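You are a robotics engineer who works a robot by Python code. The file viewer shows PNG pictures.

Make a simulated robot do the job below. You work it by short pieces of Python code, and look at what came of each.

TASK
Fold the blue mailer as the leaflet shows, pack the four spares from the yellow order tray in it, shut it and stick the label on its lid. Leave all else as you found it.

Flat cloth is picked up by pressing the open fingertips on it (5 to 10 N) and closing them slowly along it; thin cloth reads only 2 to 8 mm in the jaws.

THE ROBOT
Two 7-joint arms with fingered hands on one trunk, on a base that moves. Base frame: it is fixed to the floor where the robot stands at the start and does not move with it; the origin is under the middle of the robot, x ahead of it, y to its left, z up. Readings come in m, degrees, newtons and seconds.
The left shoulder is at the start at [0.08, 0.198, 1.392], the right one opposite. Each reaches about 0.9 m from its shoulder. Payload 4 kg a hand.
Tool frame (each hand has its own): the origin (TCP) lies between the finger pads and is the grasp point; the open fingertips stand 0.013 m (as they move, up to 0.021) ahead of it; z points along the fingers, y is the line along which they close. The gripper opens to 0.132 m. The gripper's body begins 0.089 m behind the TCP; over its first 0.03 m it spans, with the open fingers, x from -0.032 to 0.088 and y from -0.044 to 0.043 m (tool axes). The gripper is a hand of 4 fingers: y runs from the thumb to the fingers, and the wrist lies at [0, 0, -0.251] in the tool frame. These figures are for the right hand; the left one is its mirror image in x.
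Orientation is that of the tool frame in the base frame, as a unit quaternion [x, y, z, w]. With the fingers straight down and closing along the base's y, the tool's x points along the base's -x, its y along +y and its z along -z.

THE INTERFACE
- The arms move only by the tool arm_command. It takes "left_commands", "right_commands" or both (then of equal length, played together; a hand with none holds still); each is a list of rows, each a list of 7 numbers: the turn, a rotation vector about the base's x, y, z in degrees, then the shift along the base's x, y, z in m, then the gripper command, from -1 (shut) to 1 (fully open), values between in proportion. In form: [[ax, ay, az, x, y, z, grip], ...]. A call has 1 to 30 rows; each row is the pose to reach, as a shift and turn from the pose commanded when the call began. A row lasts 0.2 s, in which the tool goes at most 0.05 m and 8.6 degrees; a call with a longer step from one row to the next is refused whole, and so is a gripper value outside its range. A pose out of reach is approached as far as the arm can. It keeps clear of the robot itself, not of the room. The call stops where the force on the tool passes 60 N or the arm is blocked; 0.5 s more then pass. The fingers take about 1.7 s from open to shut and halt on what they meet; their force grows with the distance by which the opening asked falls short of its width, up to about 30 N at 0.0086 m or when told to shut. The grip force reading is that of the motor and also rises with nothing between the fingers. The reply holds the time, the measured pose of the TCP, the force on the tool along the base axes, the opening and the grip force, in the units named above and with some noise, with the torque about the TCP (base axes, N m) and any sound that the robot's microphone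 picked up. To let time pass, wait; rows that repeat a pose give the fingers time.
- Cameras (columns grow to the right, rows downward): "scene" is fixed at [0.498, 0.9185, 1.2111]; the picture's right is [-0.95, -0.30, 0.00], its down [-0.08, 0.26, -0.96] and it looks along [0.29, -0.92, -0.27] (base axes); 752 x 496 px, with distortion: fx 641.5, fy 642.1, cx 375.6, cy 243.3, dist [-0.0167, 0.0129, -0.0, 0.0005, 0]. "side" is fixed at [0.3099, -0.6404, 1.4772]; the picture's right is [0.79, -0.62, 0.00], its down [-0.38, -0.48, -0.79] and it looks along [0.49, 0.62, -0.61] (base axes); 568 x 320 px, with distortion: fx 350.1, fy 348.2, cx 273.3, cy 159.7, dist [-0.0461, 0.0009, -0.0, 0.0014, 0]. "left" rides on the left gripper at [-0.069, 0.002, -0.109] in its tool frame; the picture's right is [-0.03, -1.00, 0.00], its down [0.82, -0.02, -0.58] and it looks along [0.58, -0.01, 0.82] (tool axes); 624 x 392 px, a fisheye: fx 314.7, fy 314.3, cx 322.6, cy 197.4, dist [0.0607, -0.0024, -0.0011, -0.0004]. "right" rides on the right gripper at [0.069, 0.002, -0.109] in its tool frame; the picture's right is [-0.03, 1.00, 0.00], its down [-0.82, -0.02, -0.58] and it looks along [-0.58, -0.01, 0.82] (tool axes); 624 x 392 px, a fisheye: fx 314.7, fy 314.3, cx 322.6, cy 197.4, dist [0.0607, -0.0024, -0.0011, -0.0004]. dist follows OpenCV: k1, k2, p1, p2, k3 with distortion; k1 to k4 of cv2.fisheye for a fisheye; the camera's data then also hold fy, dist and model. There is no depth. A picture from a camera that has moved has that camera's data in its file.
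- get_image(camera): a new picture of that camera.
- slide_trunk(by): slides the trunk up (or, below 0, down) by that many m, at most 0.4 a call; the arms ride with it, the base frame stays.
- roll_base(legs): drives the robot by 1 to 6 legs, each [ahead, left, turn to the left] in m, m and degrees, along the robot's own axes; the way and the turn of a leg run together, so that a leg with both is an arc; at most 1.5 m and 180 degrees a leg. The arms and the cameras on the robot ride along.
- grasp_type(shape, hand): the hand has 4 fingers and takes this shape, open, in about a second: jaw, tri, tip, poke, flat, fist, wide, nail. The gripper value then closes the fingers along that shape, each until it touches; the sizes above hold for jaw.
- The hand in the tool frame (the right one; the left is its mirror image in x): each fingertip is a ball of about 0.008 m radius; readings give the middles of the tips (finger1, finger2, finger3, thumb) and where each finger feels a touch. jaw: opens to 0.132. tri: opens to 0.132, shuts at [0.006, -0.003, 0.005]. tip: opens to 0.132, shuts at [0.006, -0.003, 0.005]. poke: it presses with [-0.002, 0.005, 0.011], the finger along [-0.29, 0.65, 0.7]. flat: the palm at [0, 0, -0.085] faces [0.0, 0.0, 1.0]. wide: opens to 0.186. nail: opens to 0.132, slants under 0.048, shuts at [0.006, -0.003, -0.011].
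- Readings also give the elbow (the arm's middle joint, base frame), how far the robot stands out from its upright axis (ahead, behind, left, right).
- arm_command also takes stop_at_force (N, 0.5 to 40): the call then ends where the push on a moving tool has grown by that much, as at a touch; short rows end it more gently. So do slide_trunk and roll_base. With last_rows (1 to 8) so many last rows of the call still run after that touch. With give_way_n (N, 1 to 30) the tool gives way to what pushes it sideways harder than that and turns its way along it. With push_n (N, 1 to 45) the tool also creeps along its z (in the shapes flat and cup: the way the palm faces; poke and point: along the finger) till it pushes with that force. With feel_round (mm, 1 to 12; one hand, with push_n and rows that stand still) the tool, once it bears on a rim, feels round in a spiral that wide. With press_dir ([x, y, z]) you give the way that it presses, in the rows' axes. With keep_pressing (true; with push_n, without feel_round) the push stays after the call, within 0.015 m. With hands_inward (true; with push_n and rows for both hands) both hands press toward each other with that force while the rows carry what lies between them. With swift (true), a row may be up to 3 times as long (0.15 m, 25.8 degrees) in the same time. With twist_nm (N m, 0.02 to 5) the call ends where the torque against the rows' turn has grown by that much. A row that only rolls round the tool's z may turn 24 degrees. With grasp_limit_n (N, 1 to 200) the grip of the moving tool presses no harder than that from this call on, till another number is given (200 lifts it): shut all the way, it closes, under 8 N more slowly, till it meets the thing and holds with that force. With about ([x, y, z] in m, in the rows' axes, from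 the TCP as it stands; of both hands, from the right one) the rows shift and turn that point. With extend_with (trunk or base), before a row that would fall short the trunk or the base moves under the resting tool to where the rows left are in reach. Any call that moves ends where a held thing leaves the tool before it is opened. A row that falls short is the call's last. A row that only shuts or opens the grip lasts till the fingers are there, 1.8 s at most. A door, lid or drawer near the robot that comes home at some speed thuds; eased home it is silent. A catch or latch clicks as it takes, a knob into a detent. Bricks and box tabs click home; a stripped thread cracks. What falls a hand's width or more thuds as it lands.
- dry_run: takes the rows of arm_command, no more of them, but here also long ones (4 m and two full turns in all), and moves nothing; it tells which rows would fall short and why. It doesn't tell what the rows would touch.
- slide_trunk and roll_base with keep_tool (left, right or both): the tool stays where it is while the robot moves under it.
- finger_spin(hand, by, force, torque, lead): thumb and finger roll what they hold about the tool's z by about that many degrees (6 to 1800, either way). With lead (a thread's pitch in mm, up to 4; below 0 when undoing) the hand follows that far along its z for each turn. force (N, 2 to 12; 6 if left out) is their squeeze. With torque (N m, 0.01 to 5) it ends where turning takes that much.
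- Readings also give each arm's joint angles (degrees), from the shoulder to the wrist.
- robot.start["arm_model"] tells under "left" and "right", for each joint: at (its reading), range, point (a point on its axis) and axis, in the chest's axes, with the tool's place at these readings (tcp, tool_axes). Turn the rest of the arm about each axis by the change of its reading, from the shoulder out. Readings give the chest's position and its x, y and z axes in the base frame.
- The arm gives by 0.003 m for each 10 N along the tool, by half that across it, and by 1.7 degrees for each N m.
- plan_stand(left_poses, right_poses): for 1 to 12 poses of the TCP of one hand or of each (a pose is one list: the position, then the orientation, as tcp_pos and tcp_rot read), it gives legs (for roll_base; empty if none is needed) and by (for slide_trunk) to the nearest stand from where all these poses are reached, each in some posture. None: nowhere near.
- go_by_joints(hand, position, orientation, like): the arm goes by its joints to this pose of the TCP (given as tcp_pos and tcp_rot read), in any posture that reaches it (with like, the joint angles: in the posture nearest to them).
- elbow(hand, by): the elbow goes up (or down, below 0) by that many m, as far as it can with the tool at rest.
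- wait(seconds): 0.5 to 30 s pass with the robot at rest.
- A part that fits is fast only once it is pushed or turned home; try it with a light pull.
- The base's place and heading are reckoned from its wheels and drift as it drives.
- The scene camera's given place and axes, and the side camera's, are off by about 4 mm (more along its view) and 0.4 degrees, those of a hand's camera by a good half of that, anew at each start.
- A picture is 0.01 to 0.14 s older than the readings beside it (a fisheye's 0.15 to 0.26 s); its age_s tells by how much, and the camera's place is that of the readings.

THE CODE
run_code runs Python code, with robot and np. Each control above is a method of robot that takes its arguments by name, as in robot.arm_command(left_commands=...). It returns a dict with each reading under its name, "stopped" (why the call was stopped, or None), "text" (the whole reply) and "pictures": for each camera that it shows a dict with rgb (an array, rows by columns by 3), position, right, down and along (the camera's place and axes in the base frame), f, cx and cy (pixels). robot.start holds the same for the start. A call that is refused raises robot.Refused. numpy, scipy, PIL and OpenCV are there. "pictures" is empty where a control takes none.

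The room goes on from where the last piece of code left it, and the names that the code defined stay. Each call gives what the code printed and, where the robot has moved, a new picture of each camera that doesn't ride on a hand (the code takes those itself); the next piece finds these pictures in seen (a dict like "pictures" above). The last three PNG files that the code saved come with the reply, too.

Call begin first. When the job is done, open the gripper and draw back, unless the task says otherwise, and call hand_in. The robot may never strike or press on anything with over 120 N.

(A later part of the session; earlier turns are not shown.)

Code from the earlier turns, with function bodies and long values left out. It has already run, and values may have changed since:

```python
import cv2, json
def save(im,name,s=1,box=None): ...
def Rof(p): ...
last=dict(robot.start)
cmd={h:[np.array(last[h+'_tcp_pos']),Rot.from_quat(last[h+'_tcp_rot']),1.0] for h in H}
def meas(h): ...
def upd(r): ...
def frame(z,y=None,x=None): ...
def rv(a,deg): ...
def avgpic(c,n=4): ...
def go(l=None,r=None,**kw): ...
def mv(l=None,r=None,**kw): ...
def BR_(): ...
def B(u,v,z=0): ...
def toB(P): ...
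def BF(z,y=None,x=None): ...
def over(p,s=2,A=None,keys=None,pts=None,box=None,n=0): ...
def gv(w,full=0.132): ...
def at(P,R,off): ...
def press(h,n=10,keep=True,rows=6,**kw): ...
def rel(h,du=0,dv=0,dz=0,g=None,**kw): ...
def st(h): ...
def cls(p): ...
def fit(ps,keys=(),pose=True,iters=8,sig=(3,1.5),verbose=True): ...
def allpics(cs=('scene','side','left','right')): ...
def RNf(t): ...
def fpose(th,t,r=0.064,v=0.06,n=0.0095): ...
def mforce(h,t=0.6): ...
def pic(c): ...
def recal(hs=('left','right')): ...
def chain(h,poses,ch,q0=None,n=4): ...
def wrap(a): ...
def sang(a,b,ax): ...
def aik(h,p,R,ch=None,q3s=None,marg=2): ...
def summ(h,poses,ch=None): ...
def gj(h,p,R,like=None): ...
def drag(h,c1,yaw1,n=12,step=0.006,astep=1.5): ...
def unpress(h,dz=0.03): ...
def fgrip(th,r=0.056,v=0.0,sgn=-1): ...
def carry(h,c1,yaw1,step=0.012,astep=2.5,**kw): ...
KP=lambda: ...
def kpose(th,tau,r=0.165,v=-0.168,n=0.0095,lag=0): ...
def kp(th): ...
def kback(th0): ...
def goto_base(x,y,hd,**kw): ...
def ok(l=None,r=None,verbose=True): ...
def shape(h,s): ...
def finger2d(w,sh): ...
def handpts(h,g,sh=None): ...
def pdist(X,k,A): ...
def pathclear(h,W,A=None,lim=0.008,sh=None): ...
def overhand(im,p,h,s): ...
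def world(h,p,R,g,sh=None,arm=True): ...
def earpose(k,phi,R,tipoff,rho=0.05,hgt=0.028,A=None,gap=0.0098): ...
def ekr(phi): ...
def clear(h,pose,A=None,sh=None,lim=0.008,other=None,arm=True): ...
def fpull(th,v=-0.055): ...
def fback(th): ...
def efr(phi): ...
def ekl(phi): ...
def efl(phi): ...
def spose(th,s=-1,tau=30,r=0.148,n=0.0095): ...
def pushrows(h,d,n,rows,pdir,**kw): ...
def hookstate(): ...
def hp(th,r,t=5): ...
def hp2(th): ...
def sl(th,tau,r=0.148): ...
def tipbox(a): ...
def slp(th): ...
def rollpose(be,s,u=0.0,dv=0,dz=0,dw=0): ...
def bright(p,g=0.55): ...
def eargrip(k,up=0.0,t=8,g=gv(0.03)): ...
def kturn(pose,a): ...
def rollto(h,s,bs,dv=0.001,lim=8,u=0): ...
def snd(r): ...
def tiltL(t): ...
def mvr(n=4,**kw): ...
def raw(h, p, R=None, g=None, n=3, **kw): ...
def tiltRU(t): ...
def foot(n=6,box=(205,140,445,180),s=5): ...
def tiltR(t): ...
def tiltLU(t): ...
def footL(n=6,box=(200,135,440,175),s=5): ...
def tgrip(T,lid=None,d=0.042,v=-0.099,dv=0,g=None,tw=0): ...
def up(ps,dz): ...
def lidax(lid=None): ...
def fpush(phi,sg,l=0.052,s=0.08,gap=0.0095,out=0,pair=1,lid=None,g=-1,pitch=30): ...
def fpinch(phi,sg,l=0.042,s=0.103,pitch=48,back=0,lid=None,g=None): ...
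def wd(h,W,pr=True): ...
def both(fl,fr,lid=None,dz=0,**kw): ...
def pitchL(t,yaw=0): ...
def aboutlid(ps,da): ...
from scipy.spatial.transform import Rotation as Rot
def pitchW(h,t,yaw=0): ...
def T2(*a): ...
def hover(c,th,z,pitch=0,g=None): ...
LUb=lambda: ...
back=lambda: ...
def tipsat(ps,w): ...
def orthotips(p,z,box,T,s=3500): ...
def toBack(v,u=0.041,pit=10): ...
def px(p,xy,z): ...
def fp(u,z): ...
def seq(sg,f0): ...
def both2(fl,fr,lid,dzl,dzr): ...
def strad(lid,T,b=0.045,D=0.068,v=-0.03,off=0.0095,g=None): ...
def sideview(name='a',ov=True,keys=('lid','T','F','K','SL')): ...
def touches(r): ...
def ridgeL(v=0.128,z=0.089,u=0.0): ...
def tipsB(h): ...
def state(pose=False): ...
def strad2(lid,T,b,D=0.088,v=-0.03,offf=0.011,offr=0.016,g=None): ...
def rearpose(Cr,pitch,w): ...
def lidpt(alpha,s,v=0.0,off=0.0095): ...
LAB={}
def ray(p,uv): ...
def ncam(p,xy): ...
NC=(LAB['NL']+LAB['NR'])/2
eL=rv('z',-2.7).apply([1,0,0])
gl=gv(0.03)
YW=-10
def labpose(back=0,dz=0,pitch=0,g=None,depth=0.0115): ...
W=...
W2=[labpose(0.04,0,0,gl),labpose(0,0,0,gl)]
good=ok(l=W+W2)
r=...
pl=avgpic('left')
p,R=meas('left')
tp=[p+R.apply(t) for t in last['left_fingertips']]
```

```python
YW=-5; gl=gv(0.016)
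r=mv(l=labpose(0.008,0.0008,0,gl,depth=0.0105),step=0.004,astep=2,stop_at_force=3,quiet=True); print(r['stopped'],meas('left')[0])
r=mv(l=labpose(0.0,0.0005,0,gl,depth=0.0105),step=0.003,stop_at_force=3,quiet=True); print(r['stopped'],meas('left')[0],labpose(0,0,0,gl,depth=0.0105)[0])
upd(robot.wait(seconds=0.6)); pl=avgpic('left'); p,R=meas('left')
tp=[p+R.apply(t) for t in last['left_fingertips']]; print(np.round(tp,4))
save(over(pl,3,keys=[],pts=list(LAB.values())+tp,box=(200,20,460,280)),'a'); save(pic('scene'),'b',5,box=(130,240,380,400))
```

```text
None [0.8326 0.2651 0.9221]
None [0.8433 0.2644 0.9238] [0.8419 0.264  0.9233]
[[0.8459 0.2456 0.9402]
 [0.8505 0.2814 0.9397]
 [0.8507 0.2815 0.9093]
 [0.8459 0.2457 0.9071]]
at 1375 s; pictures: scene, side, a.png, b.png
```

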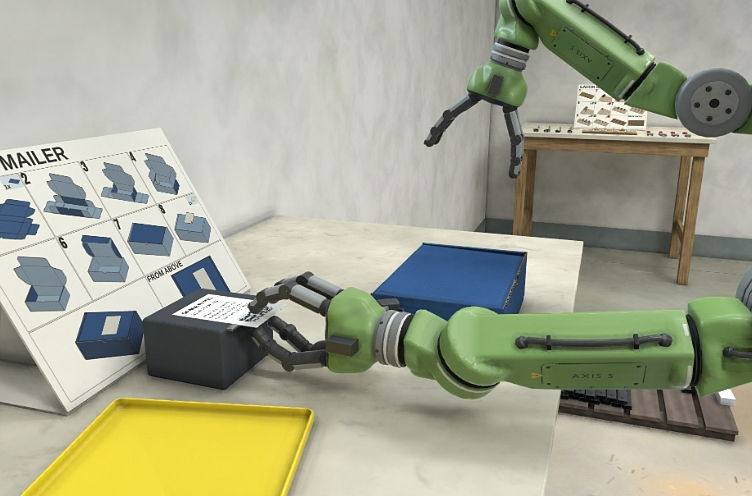

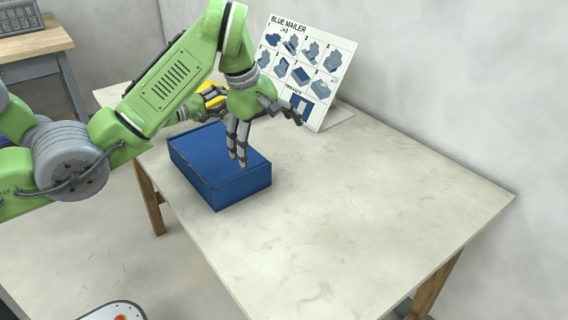

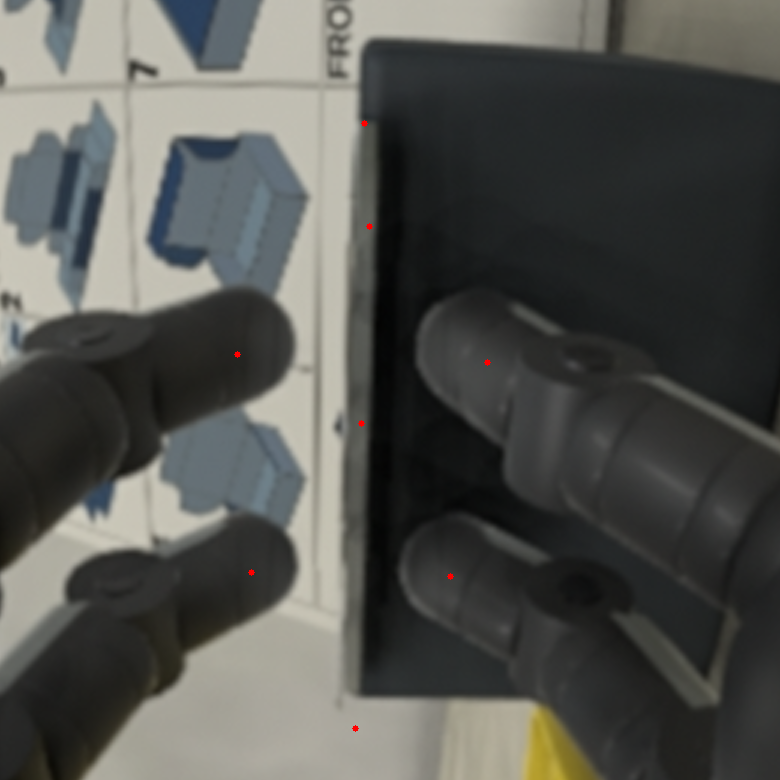

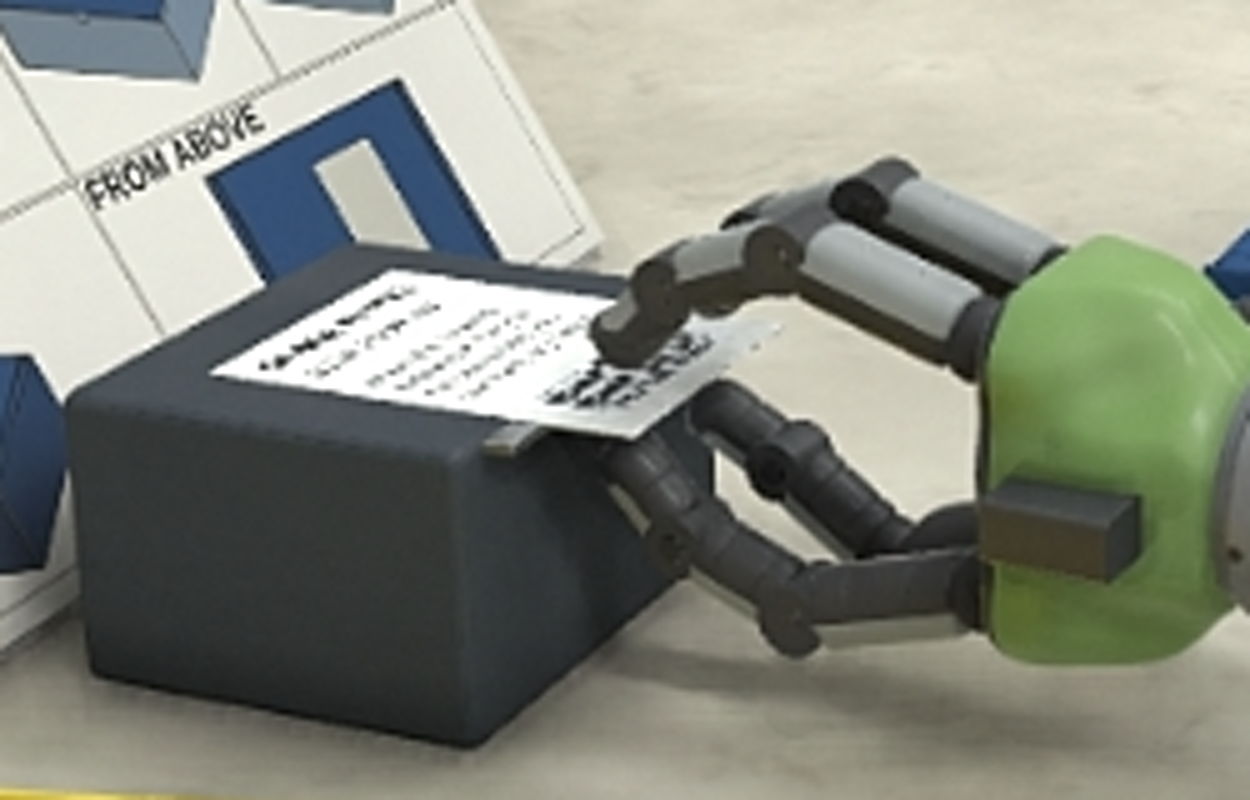

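```python
r=raw('left',cmd['left'][0],g=-1,n=6,grasp_limit_n=12); print(snd(r),last['left_force'],last['left_grip_width'],last['left_gripper_force'],touches(r))
upd(robot.wait(seconds=0.6)); pl=avgpic('left'); p,R=meas('left'); print(p,last['left_fingertips'])
LABT={k:R.inv().apply(v+[0,0,0.001]-p) for k,v in LAB.items()}; print({k:np.round(v,4) for k,v in LABT.items()})
save(over(pl,3,keys=[],box=(200,20,460,280)),'a'); save(pic('scene'),'b',5,box=(130,240,380,400))
```

```text
[] [2.4, 0.1, 2.1] 0.0 12.2 ['left_touch: [[-0.0182, 0.001, 0.0054], [0.0181, 0.0012, 0.0049], [0.0179, 0.001, 0.0047], [-0.0178, 0.0, 0.0036]]']
[0.8452 0.2647 0.9243] [[-0.0175, 0.0059, 0.0057], [0.0189, 0.0062, 0.0054], [0.0174, -0.0042, 0.0037], [-0.0173, -0.0055, 0.0041]]
{'NL': array([ 0.0353,  0.0001, -0.0118]), 'NR': array([-0.0394, -0.0002, -0.0054]), 'FL': array([ 0.0451, -0.0002,  0.1024]), 'FR': array([-0.0299,  0.0008,  0.1073])}
at 1378 s; pictures: scene, side, a.png, b.png
```

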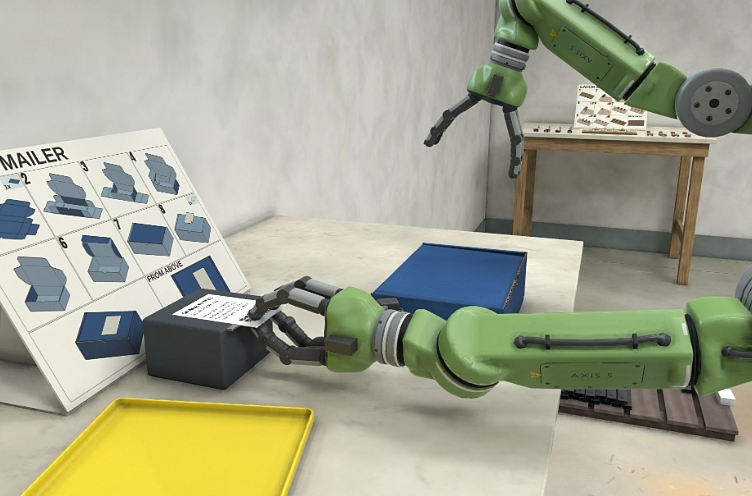

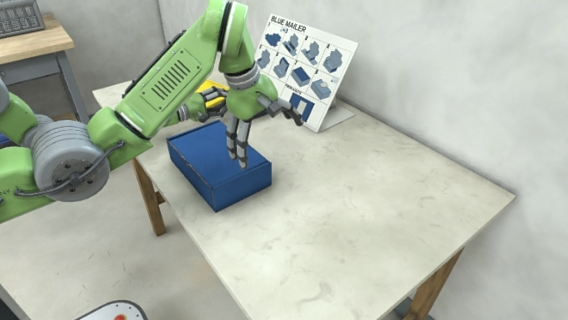

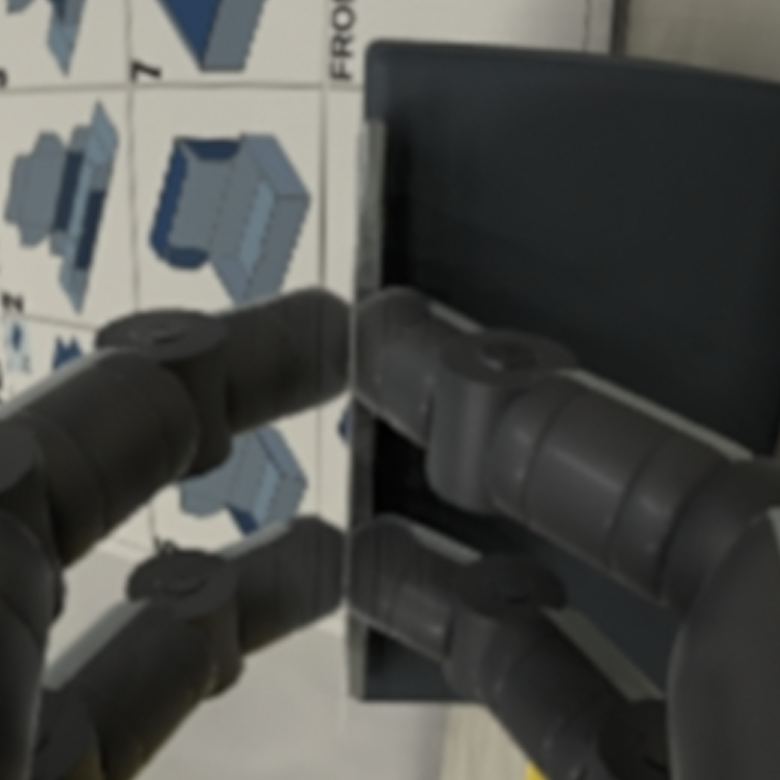

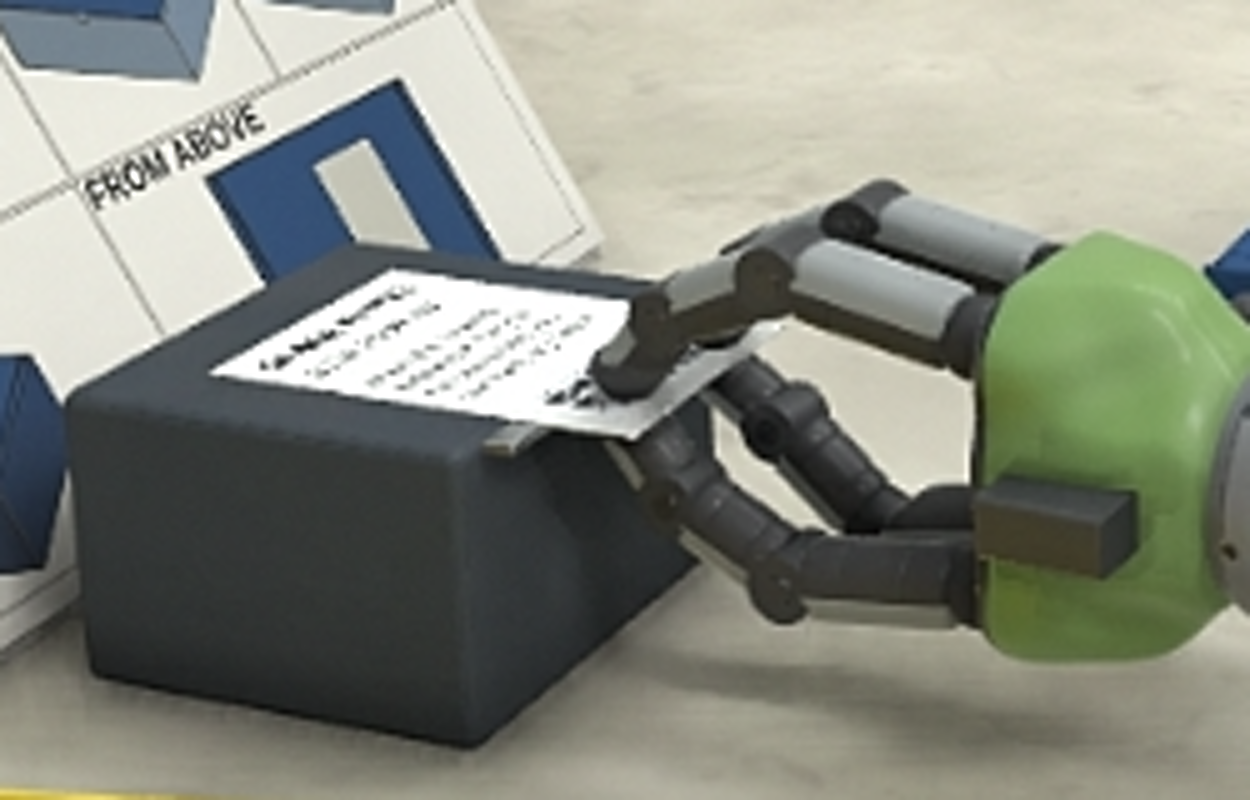

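```python
for i in range(4):
    r=raw('left',cmd['left'][0]-eL*0.003+[0,0,0.0012],n=3); print(snd(r),r['stopped'],last['left_force'],last['left_grip_width'],touches(r))
    if r['stopped'] or np.linalg.norm(last['left_force'])>8: break
pl=pic('left'); save(over(pl,3,keys=[],box=(200,20,460,280)),'a'); save(pic('scene'),'b',5,box=(130,240,380,400))
```

```text
[] None [-1.0, -0.5, -0.6] 0.0 ['left_touch: [[-0.0174, 0.0011, 0.0053], [0.0183, 0.0013, 0.0043], [0.0184, 0.0, 0.004], [-0.0176, -0.0003, 0.0043]]']
[] None [-1.0, -0.2, 0.3] 0.0 ['left_touch: [[-0.0183, 0.0009, 0.0046], [0.0182, 0.0008, 0.0039], [0.0184, 0.0001, 0.0033], [-0.0181, -0.0004, 0.0039]]']
[] None [-0.6, 0.4, -0.5] 0.0 ['left_touch: [[-0.018, 0.0011, 0.0051], [0.0175, 0.0013, 0.0035], [0.0181, 0.0001, 0.0036], [-0.0173, -0.0004, 0.0047]]']
[] None [0.2, -0.7, -0.1] 0.0 ['left_touch: [[-0.0176, 0.0013, 0.0045], [0.0182, 0.0011, 0.0042], [0.0177, -0.0001, 0.0041], [-0.0185, 0.0006, 0.0042]]']
at 1381 s; pictures: scene, side, a.png, b.png
```

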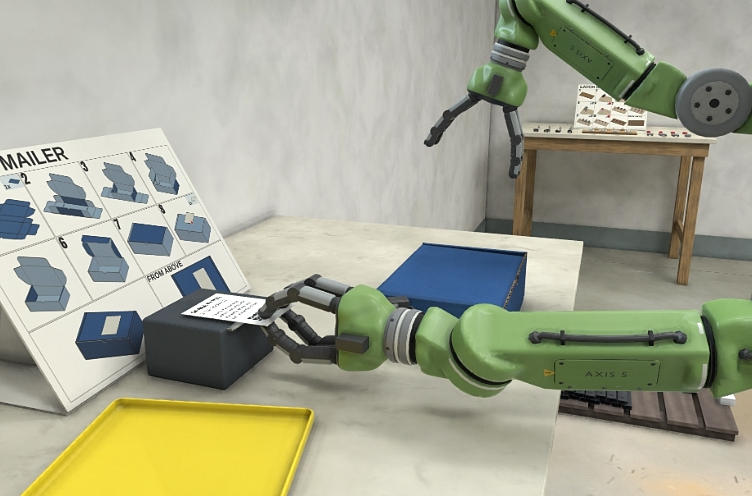

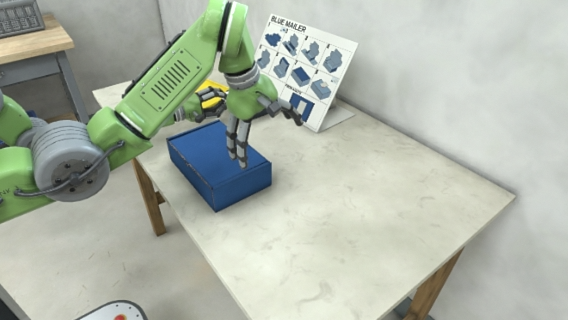

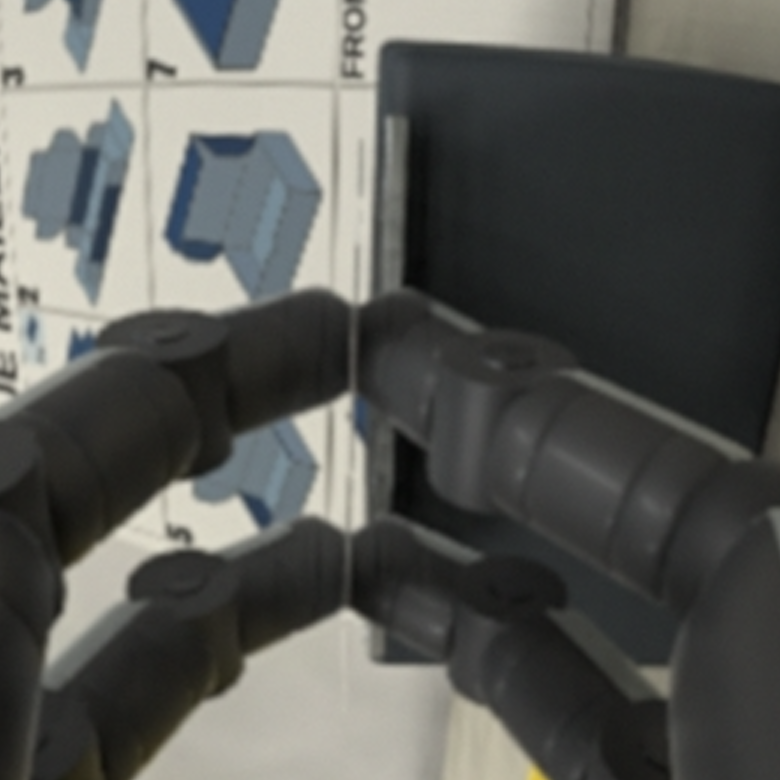

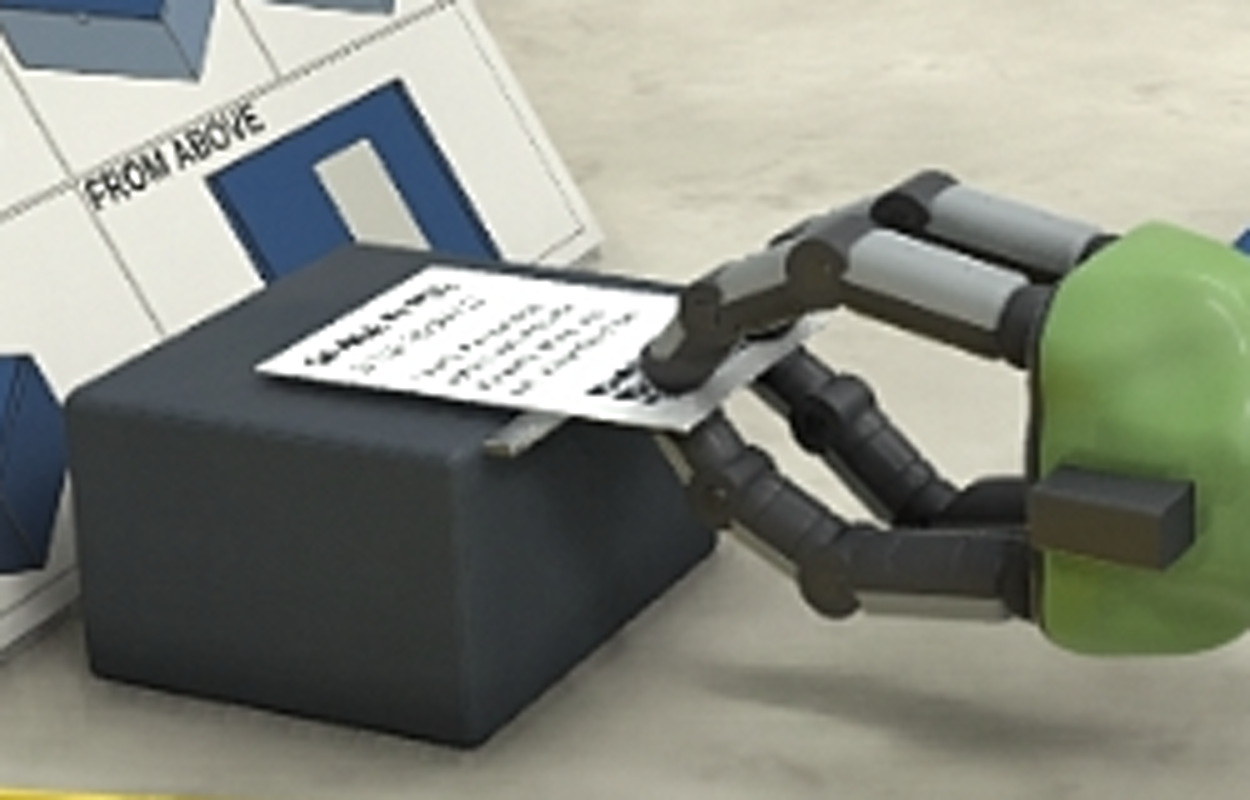

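```python
p0,R0,_=cmd['left']
r=mvr(l=[(p0+[-0.005,0,0.03],R0,-1),(p0+[-0.02,0,0.11],rv('y',8)*R0,-1)],step=0.012,astep=3); print(snd(r),r['stopped'],last['left_grip_width'],touches(r))
r=goto_base(0.03,0.07,-2.5); cmd['left'][2]=-1
Wr=[(B(-0.02,-0.19,0.20),BF((0.15,0.2,-0.97),y=(-0.98,0,-0.15)),1),(B(0.0,-0.17,0.17),BF((0.12,0.3,-0.95),y=(-0.99,0,-0.12)),1)]
wd('right',Wr); r=go(r=Wr,step=0.02)
upd(robot.wait(seconds=0.6)); pr=avgpic('right'); pl=avgpic('left'); fit([pr],[],pose=True)
p,R=meas('left'); pts=[p+R.apply(v) for v in LABT.values()]
save(over(pr,2,keys=('lid','F','SL','SR','K'),pts=pts),'a'); save(over(pl,1.5,keys=[],pts=pts),'b'); print(last['left_joint angles'],p)
```

```text
[] None 0.0 ['left_touch: [[-0.0178, 0.0002, 0.0051], [0.0183, 0.0008, 0.0047], [0.0177, -0.0005, 0.0039], [-0.0188, 0.0008, 0.0034]]']
t=1385.5 stop=None
  left p=[0.725, 0.2539, 1.0411] F=[0.0, -0.3, -0.1] w=0.0000 gf=12.2
  right p=[0.5825, -0.1799, 1.0734] F=[0.5, 0.2, 0.5] w=0.1299 gf=0.1
  # left_touch: [[-0.0179, 0.0005, 0.0052], [0.0182, 0.0012, 0.0039], [0.018, 0.0001, 0.0049], [-0.0182, 0.0001, 0.0051]]
  # stops so far: 2
[0.0269, 0.0683, -2.5] [0.0257, 0.0654, 1.3201]
right wrist horiz min 0.437 end 0.521, dist max 0.525, dz -0.06..-0.01
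t=1388.3 stop=None
  right p=[0.6504, -0.1301, 1.0181] F=[-0.4, -0.5, 0.4] w=0.1299 gf=0.1
  # left_touch: [[-0.0173, 0.0005, 0.0047], [0.0175, 0.0006, 0.0044], [0.0185, 0.0, 0.0034], [-0.0177, 0.0, 0.0038]]
  # right joints allow a turn about the tool's z of: [310.0, -70.0]
  # stops so far: 2
fit {'x': 0.6559, 'y': 0.0323, 'yaw': -1.7703} cost 339.6
[6.9, -34.7, 85.6, 40.3, 57.4, -17.3, -48.1] [0.7279 0.2533 1.0387]
at 1389 s; pictures: scene, side, a.png, b.png
```

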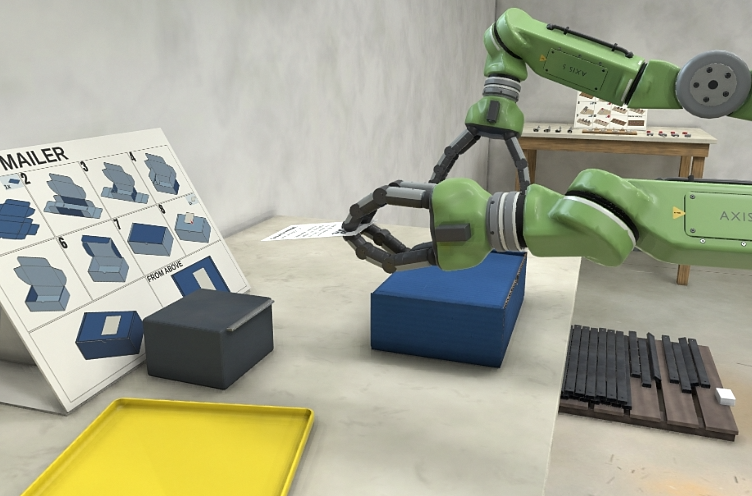

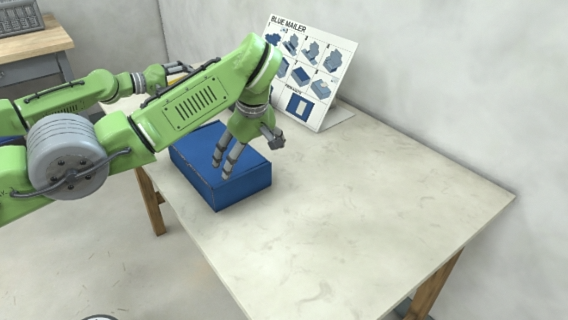

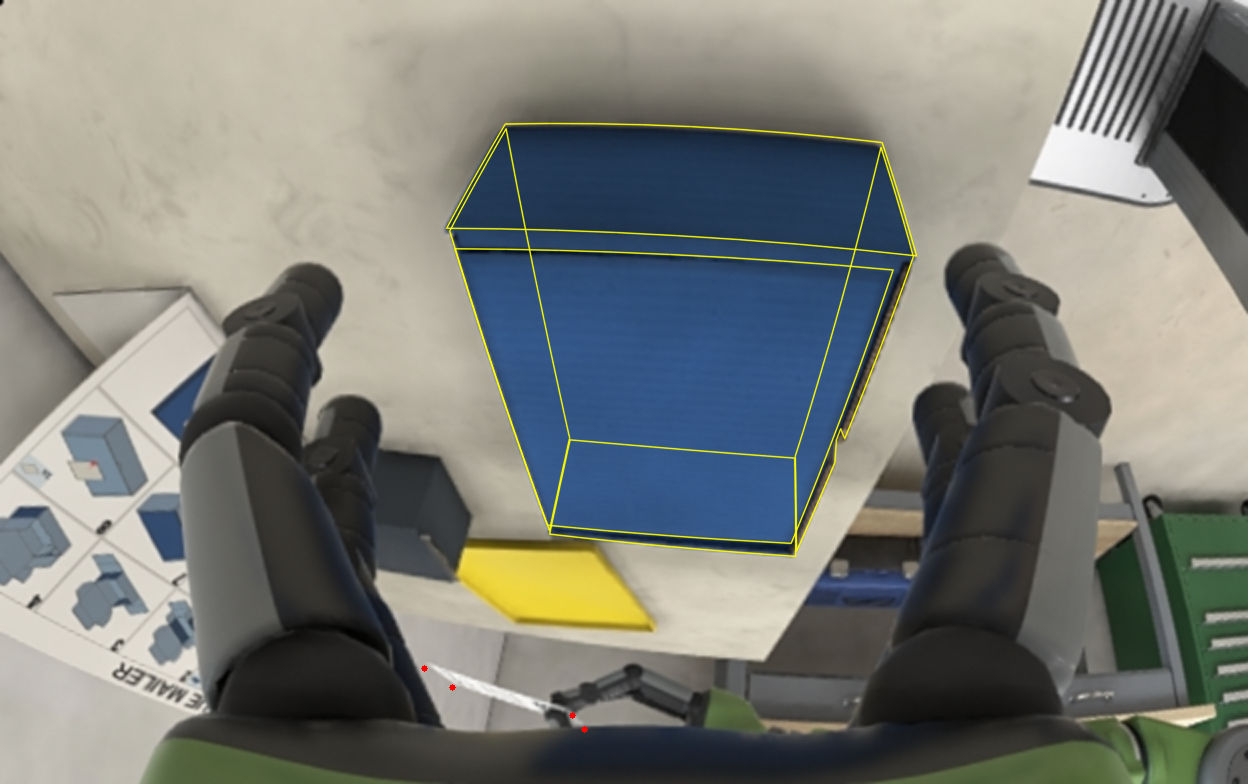

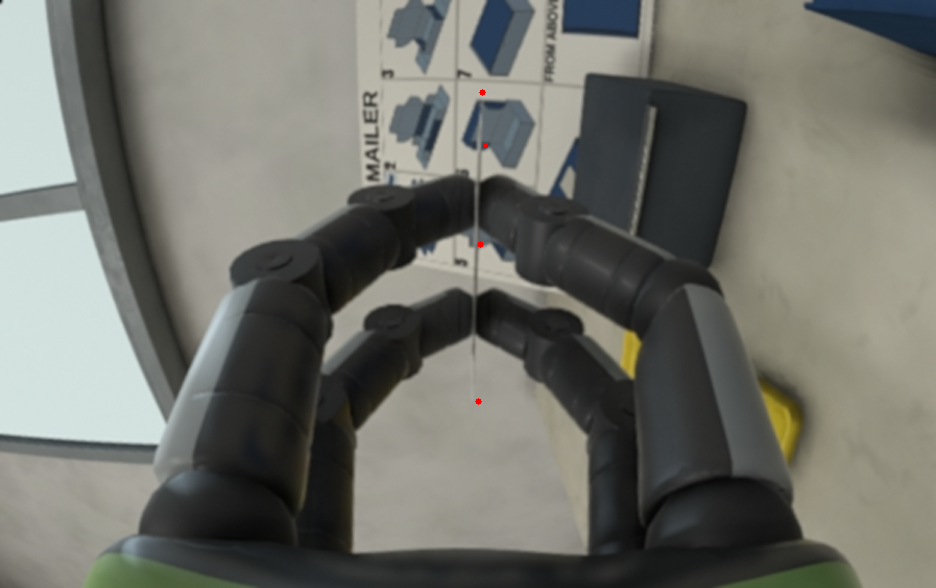

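```python
r=goto_base(0.0,0.035,-2.5); cmd['left'][2]=-1
r=go(r=(B(-0.01,-0.175,0.17),BF((0.2,0.3,-0.93),y=(-0.98,0,-0.2)),1),step=0.02,quiet=True)
upd(robot.wait(seconds=0.6)); pr=avgpic('right'); fit([pr],[],pose=True)
fm=(LABT['FL']+LABT['FR'])/2; nm=(LABT['NL']+LABT['NR'])/2; fm[1]=0; nm[1]=0
ex=(fm-nm)/np.linalg.norm(fm-nm); ez=np.array([0,1.,0]); ey=np.cross(ez,ex); Rl=Rot.from_matrix(np.c_[ex,ey,ez])
def place(th,h,u=0.057,v=-0.018,g=-1,yaw=0):
    Rw=BR_()*rv('z',yaw)*rv('y',th)*Rl.inv(); return (B(u,v,0.0785+h)-Rw.apply(fm),Rw,g)
for th in (18,20,22,25):
    print(th,clear('left',place(th,0),None,None,0.03),clear('left',place(th,0,g=gv(0.014)),None,None,0.015))
W=[(np.array([0.66,0.12,1.035]),place(18,0)[1],-1),place(22,0.05),place(22,0.02)]
wd('left',W); pathclear('left',W,lim=0.03); print(ok(l=W+[place(22,0)]))
```

```text
t=1390.4 stop=None
  left p=[0.6927, 0.2164, 1.0422] F=[-0.1, -0.7, -0.3] w=0.0000 gf=12.0
  right p=[0.6156, -0.167, 1.0202] F=[0.2, -0.5, 0.1] w=0.1299 gf=0.1
  # left_touch: [[-0.0175, 0.0004, 0.0055], [0.0176, 0.0007, 0.0048], [0.0182, 0.0004, 0.0043], [-0.0179, 0.0005, 0.0037]]
  # stops so far: 2
[-0.0038, 0.0319, -2.6] [-0.0037, 0.0296, 1.3209]
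fit {'x': 0.6564, 'y': 0.0303, 'yaw': -1.8682} cost 194.0
18 {'dist-1/F': 18, 'mid-1/F': 3, 'prox-1/F': 12, 'tip-1/lid': 16, 'dist-1/lid': 6, 'mid-1/lid': 4, 'prox-1/lid': 16, 'dist-1/T': 15, 'mid-1/T': 4, 'prox-1/T': 16} {'dist-1/F': 13, 'mid-1/F': -2, 'prox-1/F': 11, 'tip-1/lid': 9, 'dist-1/lid': 1, 'mid-1/lid': -1, 'dist-1/T': 10, 'mid-1/T': 0}
20 {'dist-1/F': 21, 'mid-1/F': 8, 'prox-1/F': 15, 'tip-1/lid': 19, 'dist-1/lid': 10, 'mid-1/lid': 9, 'prox-1/lid': 19, 'dist-1/T': 19, 'mid-1/T': 9, 'prox-1/T': 19} {'mid-1/F': 3, 'prox-1/F': 14, 'tip-1/lid': 13, 'dist-1/lid': 5, 'mid-1/lid': 4, 'dist-1/T': 13, 'mid-1/T': 4}
22 {'dist-1/F': 24, 'mid-1/F': 13, 'prox-1/F': 19, 'tip-1/lid': 23, 'dist-1/lid': 14, 'mid-1/lid': 13, 'prox-1/lid': 23, 'dist-1/T': 22, 'mid-1/T': 13, 'prox-1/T': 23} {'mid-1/F': 8, 'dist-1/lid': 9, 'mid-1/lid': 9, 'mid-1/T': 9}
25 {'dist-1/F': 30, 'mid-1/F': 20, 'prox-1/F': 26, 'tip-1/lid': 27, 'dist-1/lid': 20, 'mid-1/lid': 20, 'prox-1/lid': 29, 'dist-1/T': 28, 'mid-1/T': 20, 'prox-1/T': 29} {'mid-1/F': 15, 'dist-1/lid': 15}
left wrist horiz min 0.342 end 0.349, dist max 0.428, dz -0.24..-0.21
left path of 17 {}
True
at 1392 s; pictures: scene, side
```

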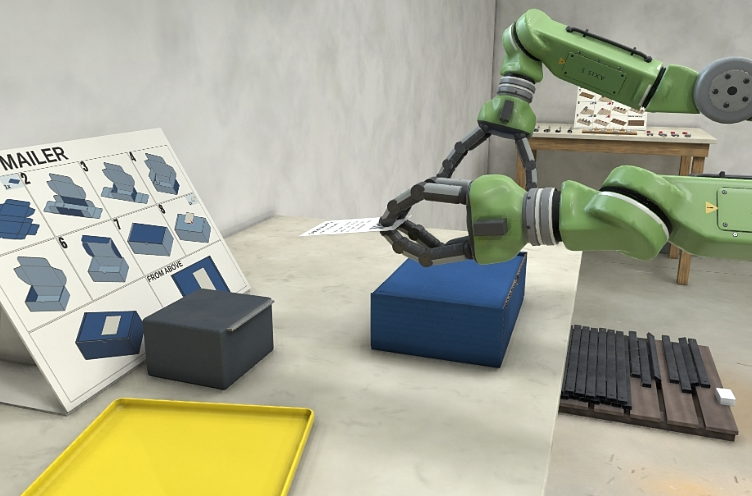

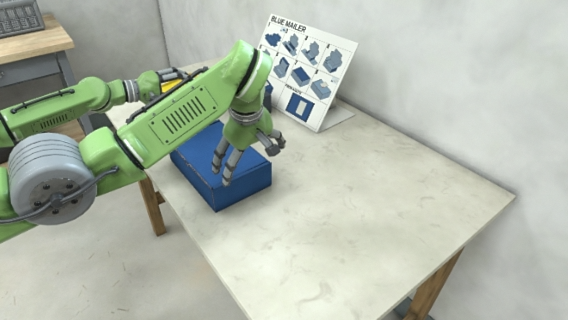

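```python
for w in W:
    r=mvr(l=w,step=0.012,astep=3); print(snd(r),r['stopped'],last['left_joint angles'],last['left_force'])
    if r['stopped']: break
upd(robot.wait(seconds=0.6)); pr=avgpic('right'); pl=avgpic('left')
p,R=meas('left'); pts=[p+R.apply(v) for v in LABT.values()]; print(np.round([toB(q) for q in pts],4))
TG=[B(u,v,0.078) for u in (0.057,-0.057) for v in (0.0195,-0.0555)]
save(over(pr,3,keys=('lid','F','SL','SR','K'),pts=pts+TG,box=(180,40,560,380)),'a'); save(over(pl,1.5,keys=['lid','F','K'],pts=pts),'b'); save(pic('scene'),'c',4,box=(340,170,640,390))
```

```text
[] None [-9.3, -43.7, 96.4, 41.2, -4.7, -25.8, 20.1] [-0.6, 0.9, -0.8]
[] None [-27.8, -41.0, 90.0, 47.5, -26.9, -41.7, 53.8] [-0.2, 0.7, -0.6]
[] None [-27.8, -38.7, 84.8, 46.8, -31.0, -38.4, 56.8] [-0.2, 0.3, -0.3]
[[-0.0447  0.0227  0.1385]
 [-0.0452 -0.0523  0.1386]
 [ 0.0615  0.0217  0.0953]
 [ 0.0601 -0.0534  0.0972]]
at 1399 s; pictures: scene, side, a.png, b.png, c.png
```

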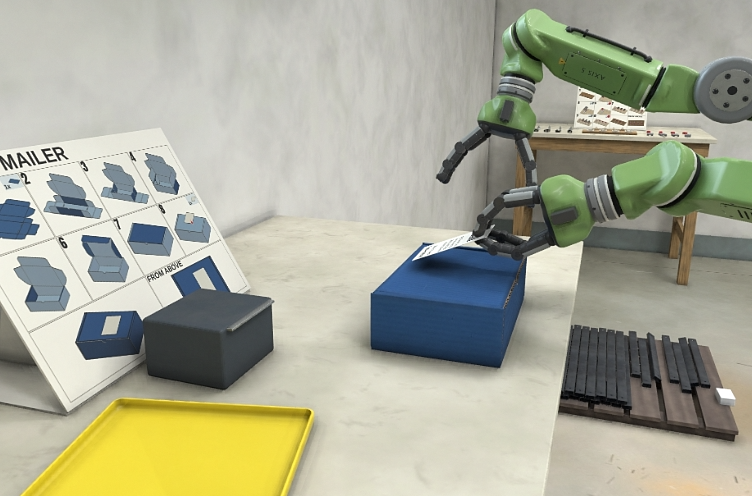

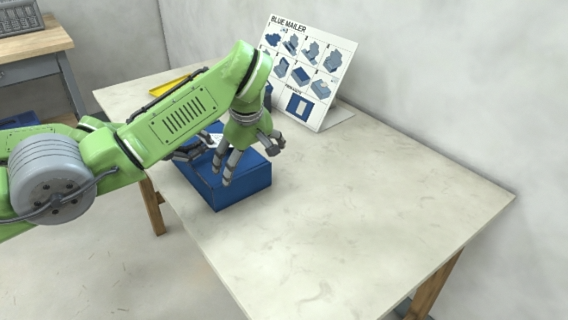

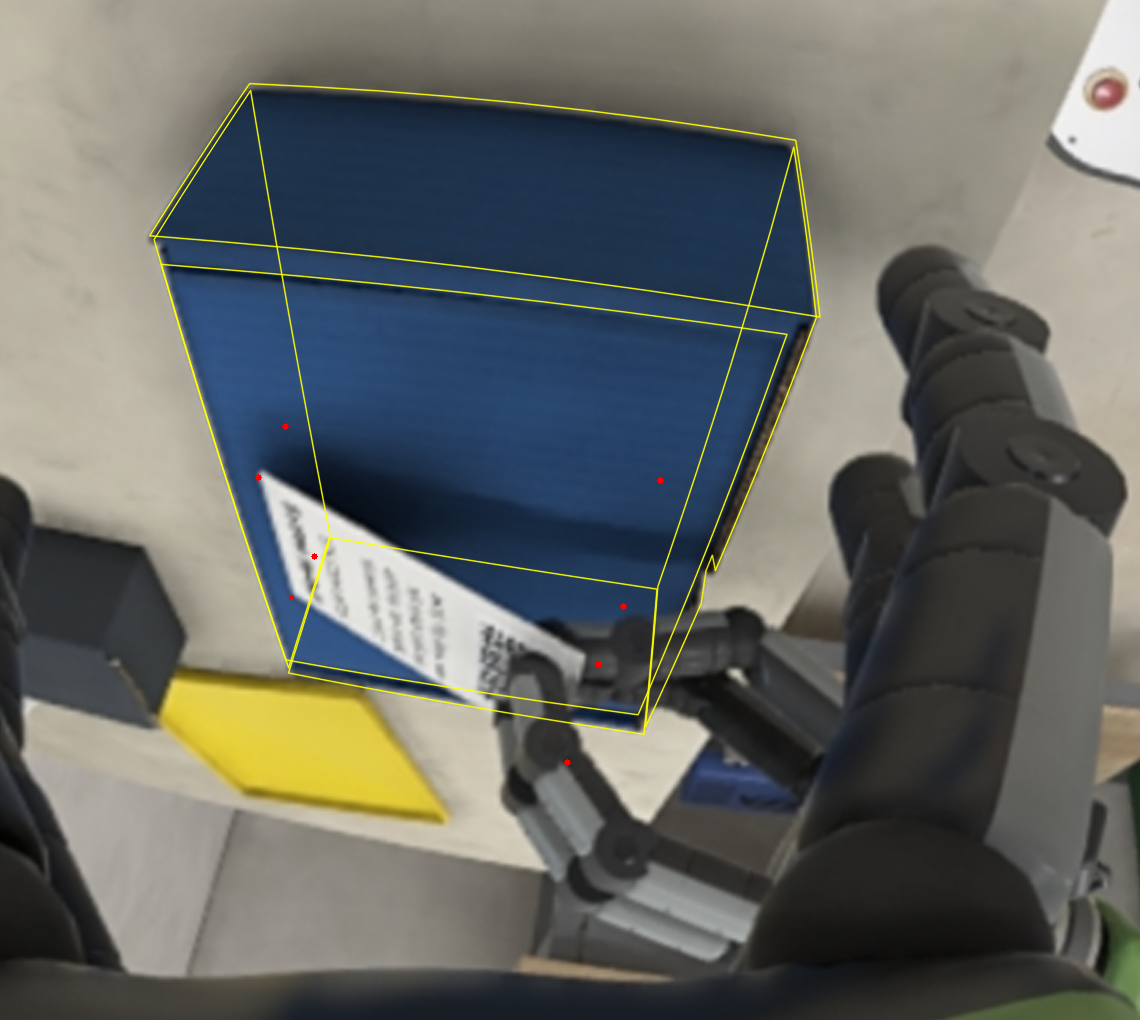

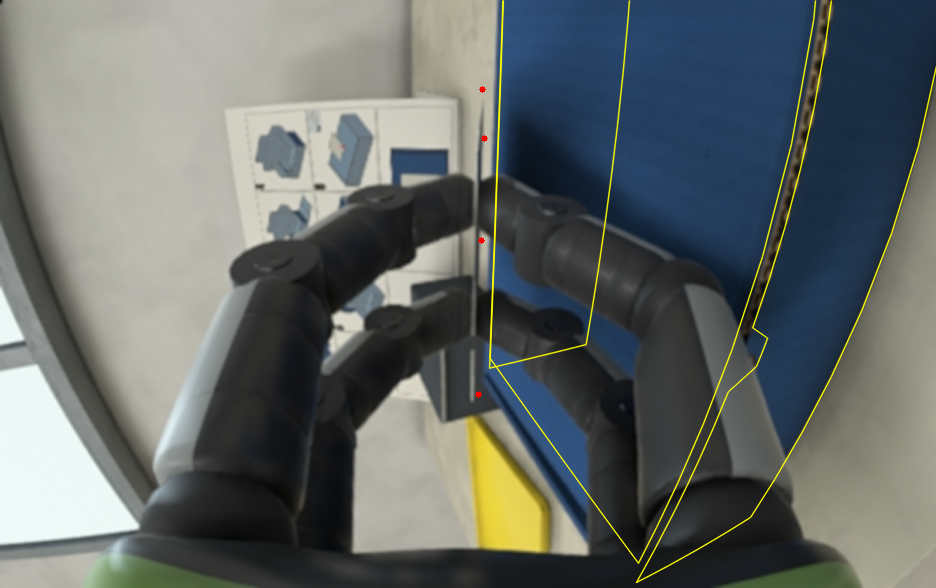

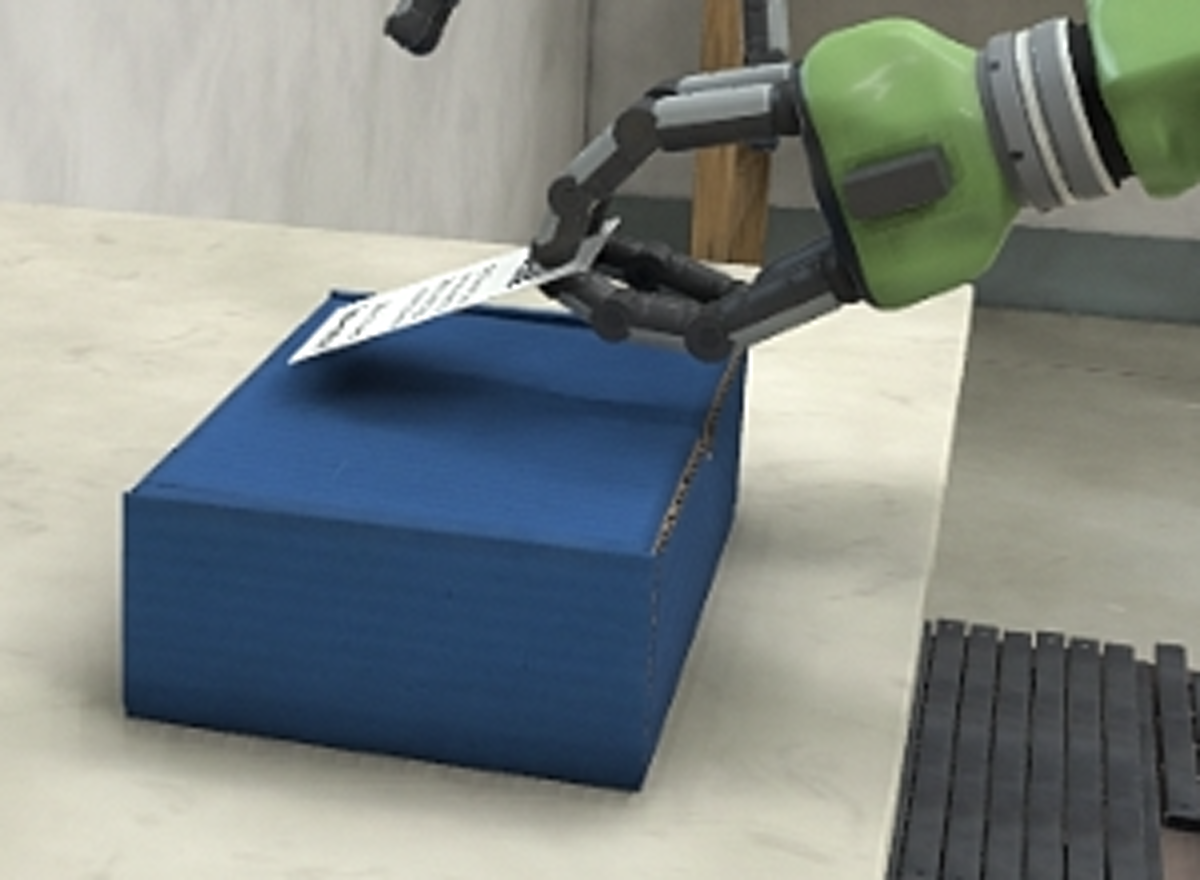

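```python
U=BR_().apply([1,0,0]); V=BR_().apply([0,1,0])
r=raw('left',cmd['left'][0]+0.002*V-0.001*U+[0,0,-0.012],n=5)
ims=[];ims2=[]
def snap():
    upd(robot.wait(seconds=0.5)); pl=avgpic('left',2); pr=avgpic('right',2); p,R=meas('left'); print(np.round([toB(p+R.apply(LABT[k])) for k in ('FL','FR')],4).tolist(),last['left_force'],last['left_grip_width'])
    ims.append(cv2.resize(pl['rgb'][40:290,290:360],None,fx=3,fy=3,interpolation=cv2.INTER_CUBIC)); ims2.append(cv2.resize(pr['rgb'][150:290,240:400],None,fx=3,fy=3,interpolation=cv2.INTER_CUBIC)); return pl,pr
snap()
for i in range(3):
    r=raw('left',cmd['left'][0]+[0,0,-0.002],n=2); snap()
save(np.hstack(ims),'a'); save(np.vstack([np.hstack(ims2[:2]),np.hstack(ims2[2:])]),'b'); save(avgpic('scene'),'c',6,box=(380,190,580,330))
```

```text
[[0.0604, 0.0242, 0.084], [0.0588, -0.0509, 0.0856]] [0.0, -0.2, 0.0] 0.0
[[0.0598, 0.025, 0.0803], [0.0582, -0.0501, 0.0819]] [-0.4, -0.2, -0.2] 0.0
[[0.0602, 0.0242, 0.079], [0.0586, -0.0509, 0.0806]] [0.3, -0.2, 0.3] 0.0
[[0.061, 0.0247, 0.0766], [0.0594, -0.0504, 0.0782]] [-0.9, -0.4, 0.4] 0.0
at 1404 s; pictures: scene, side, a.png, b.png, c.png
```

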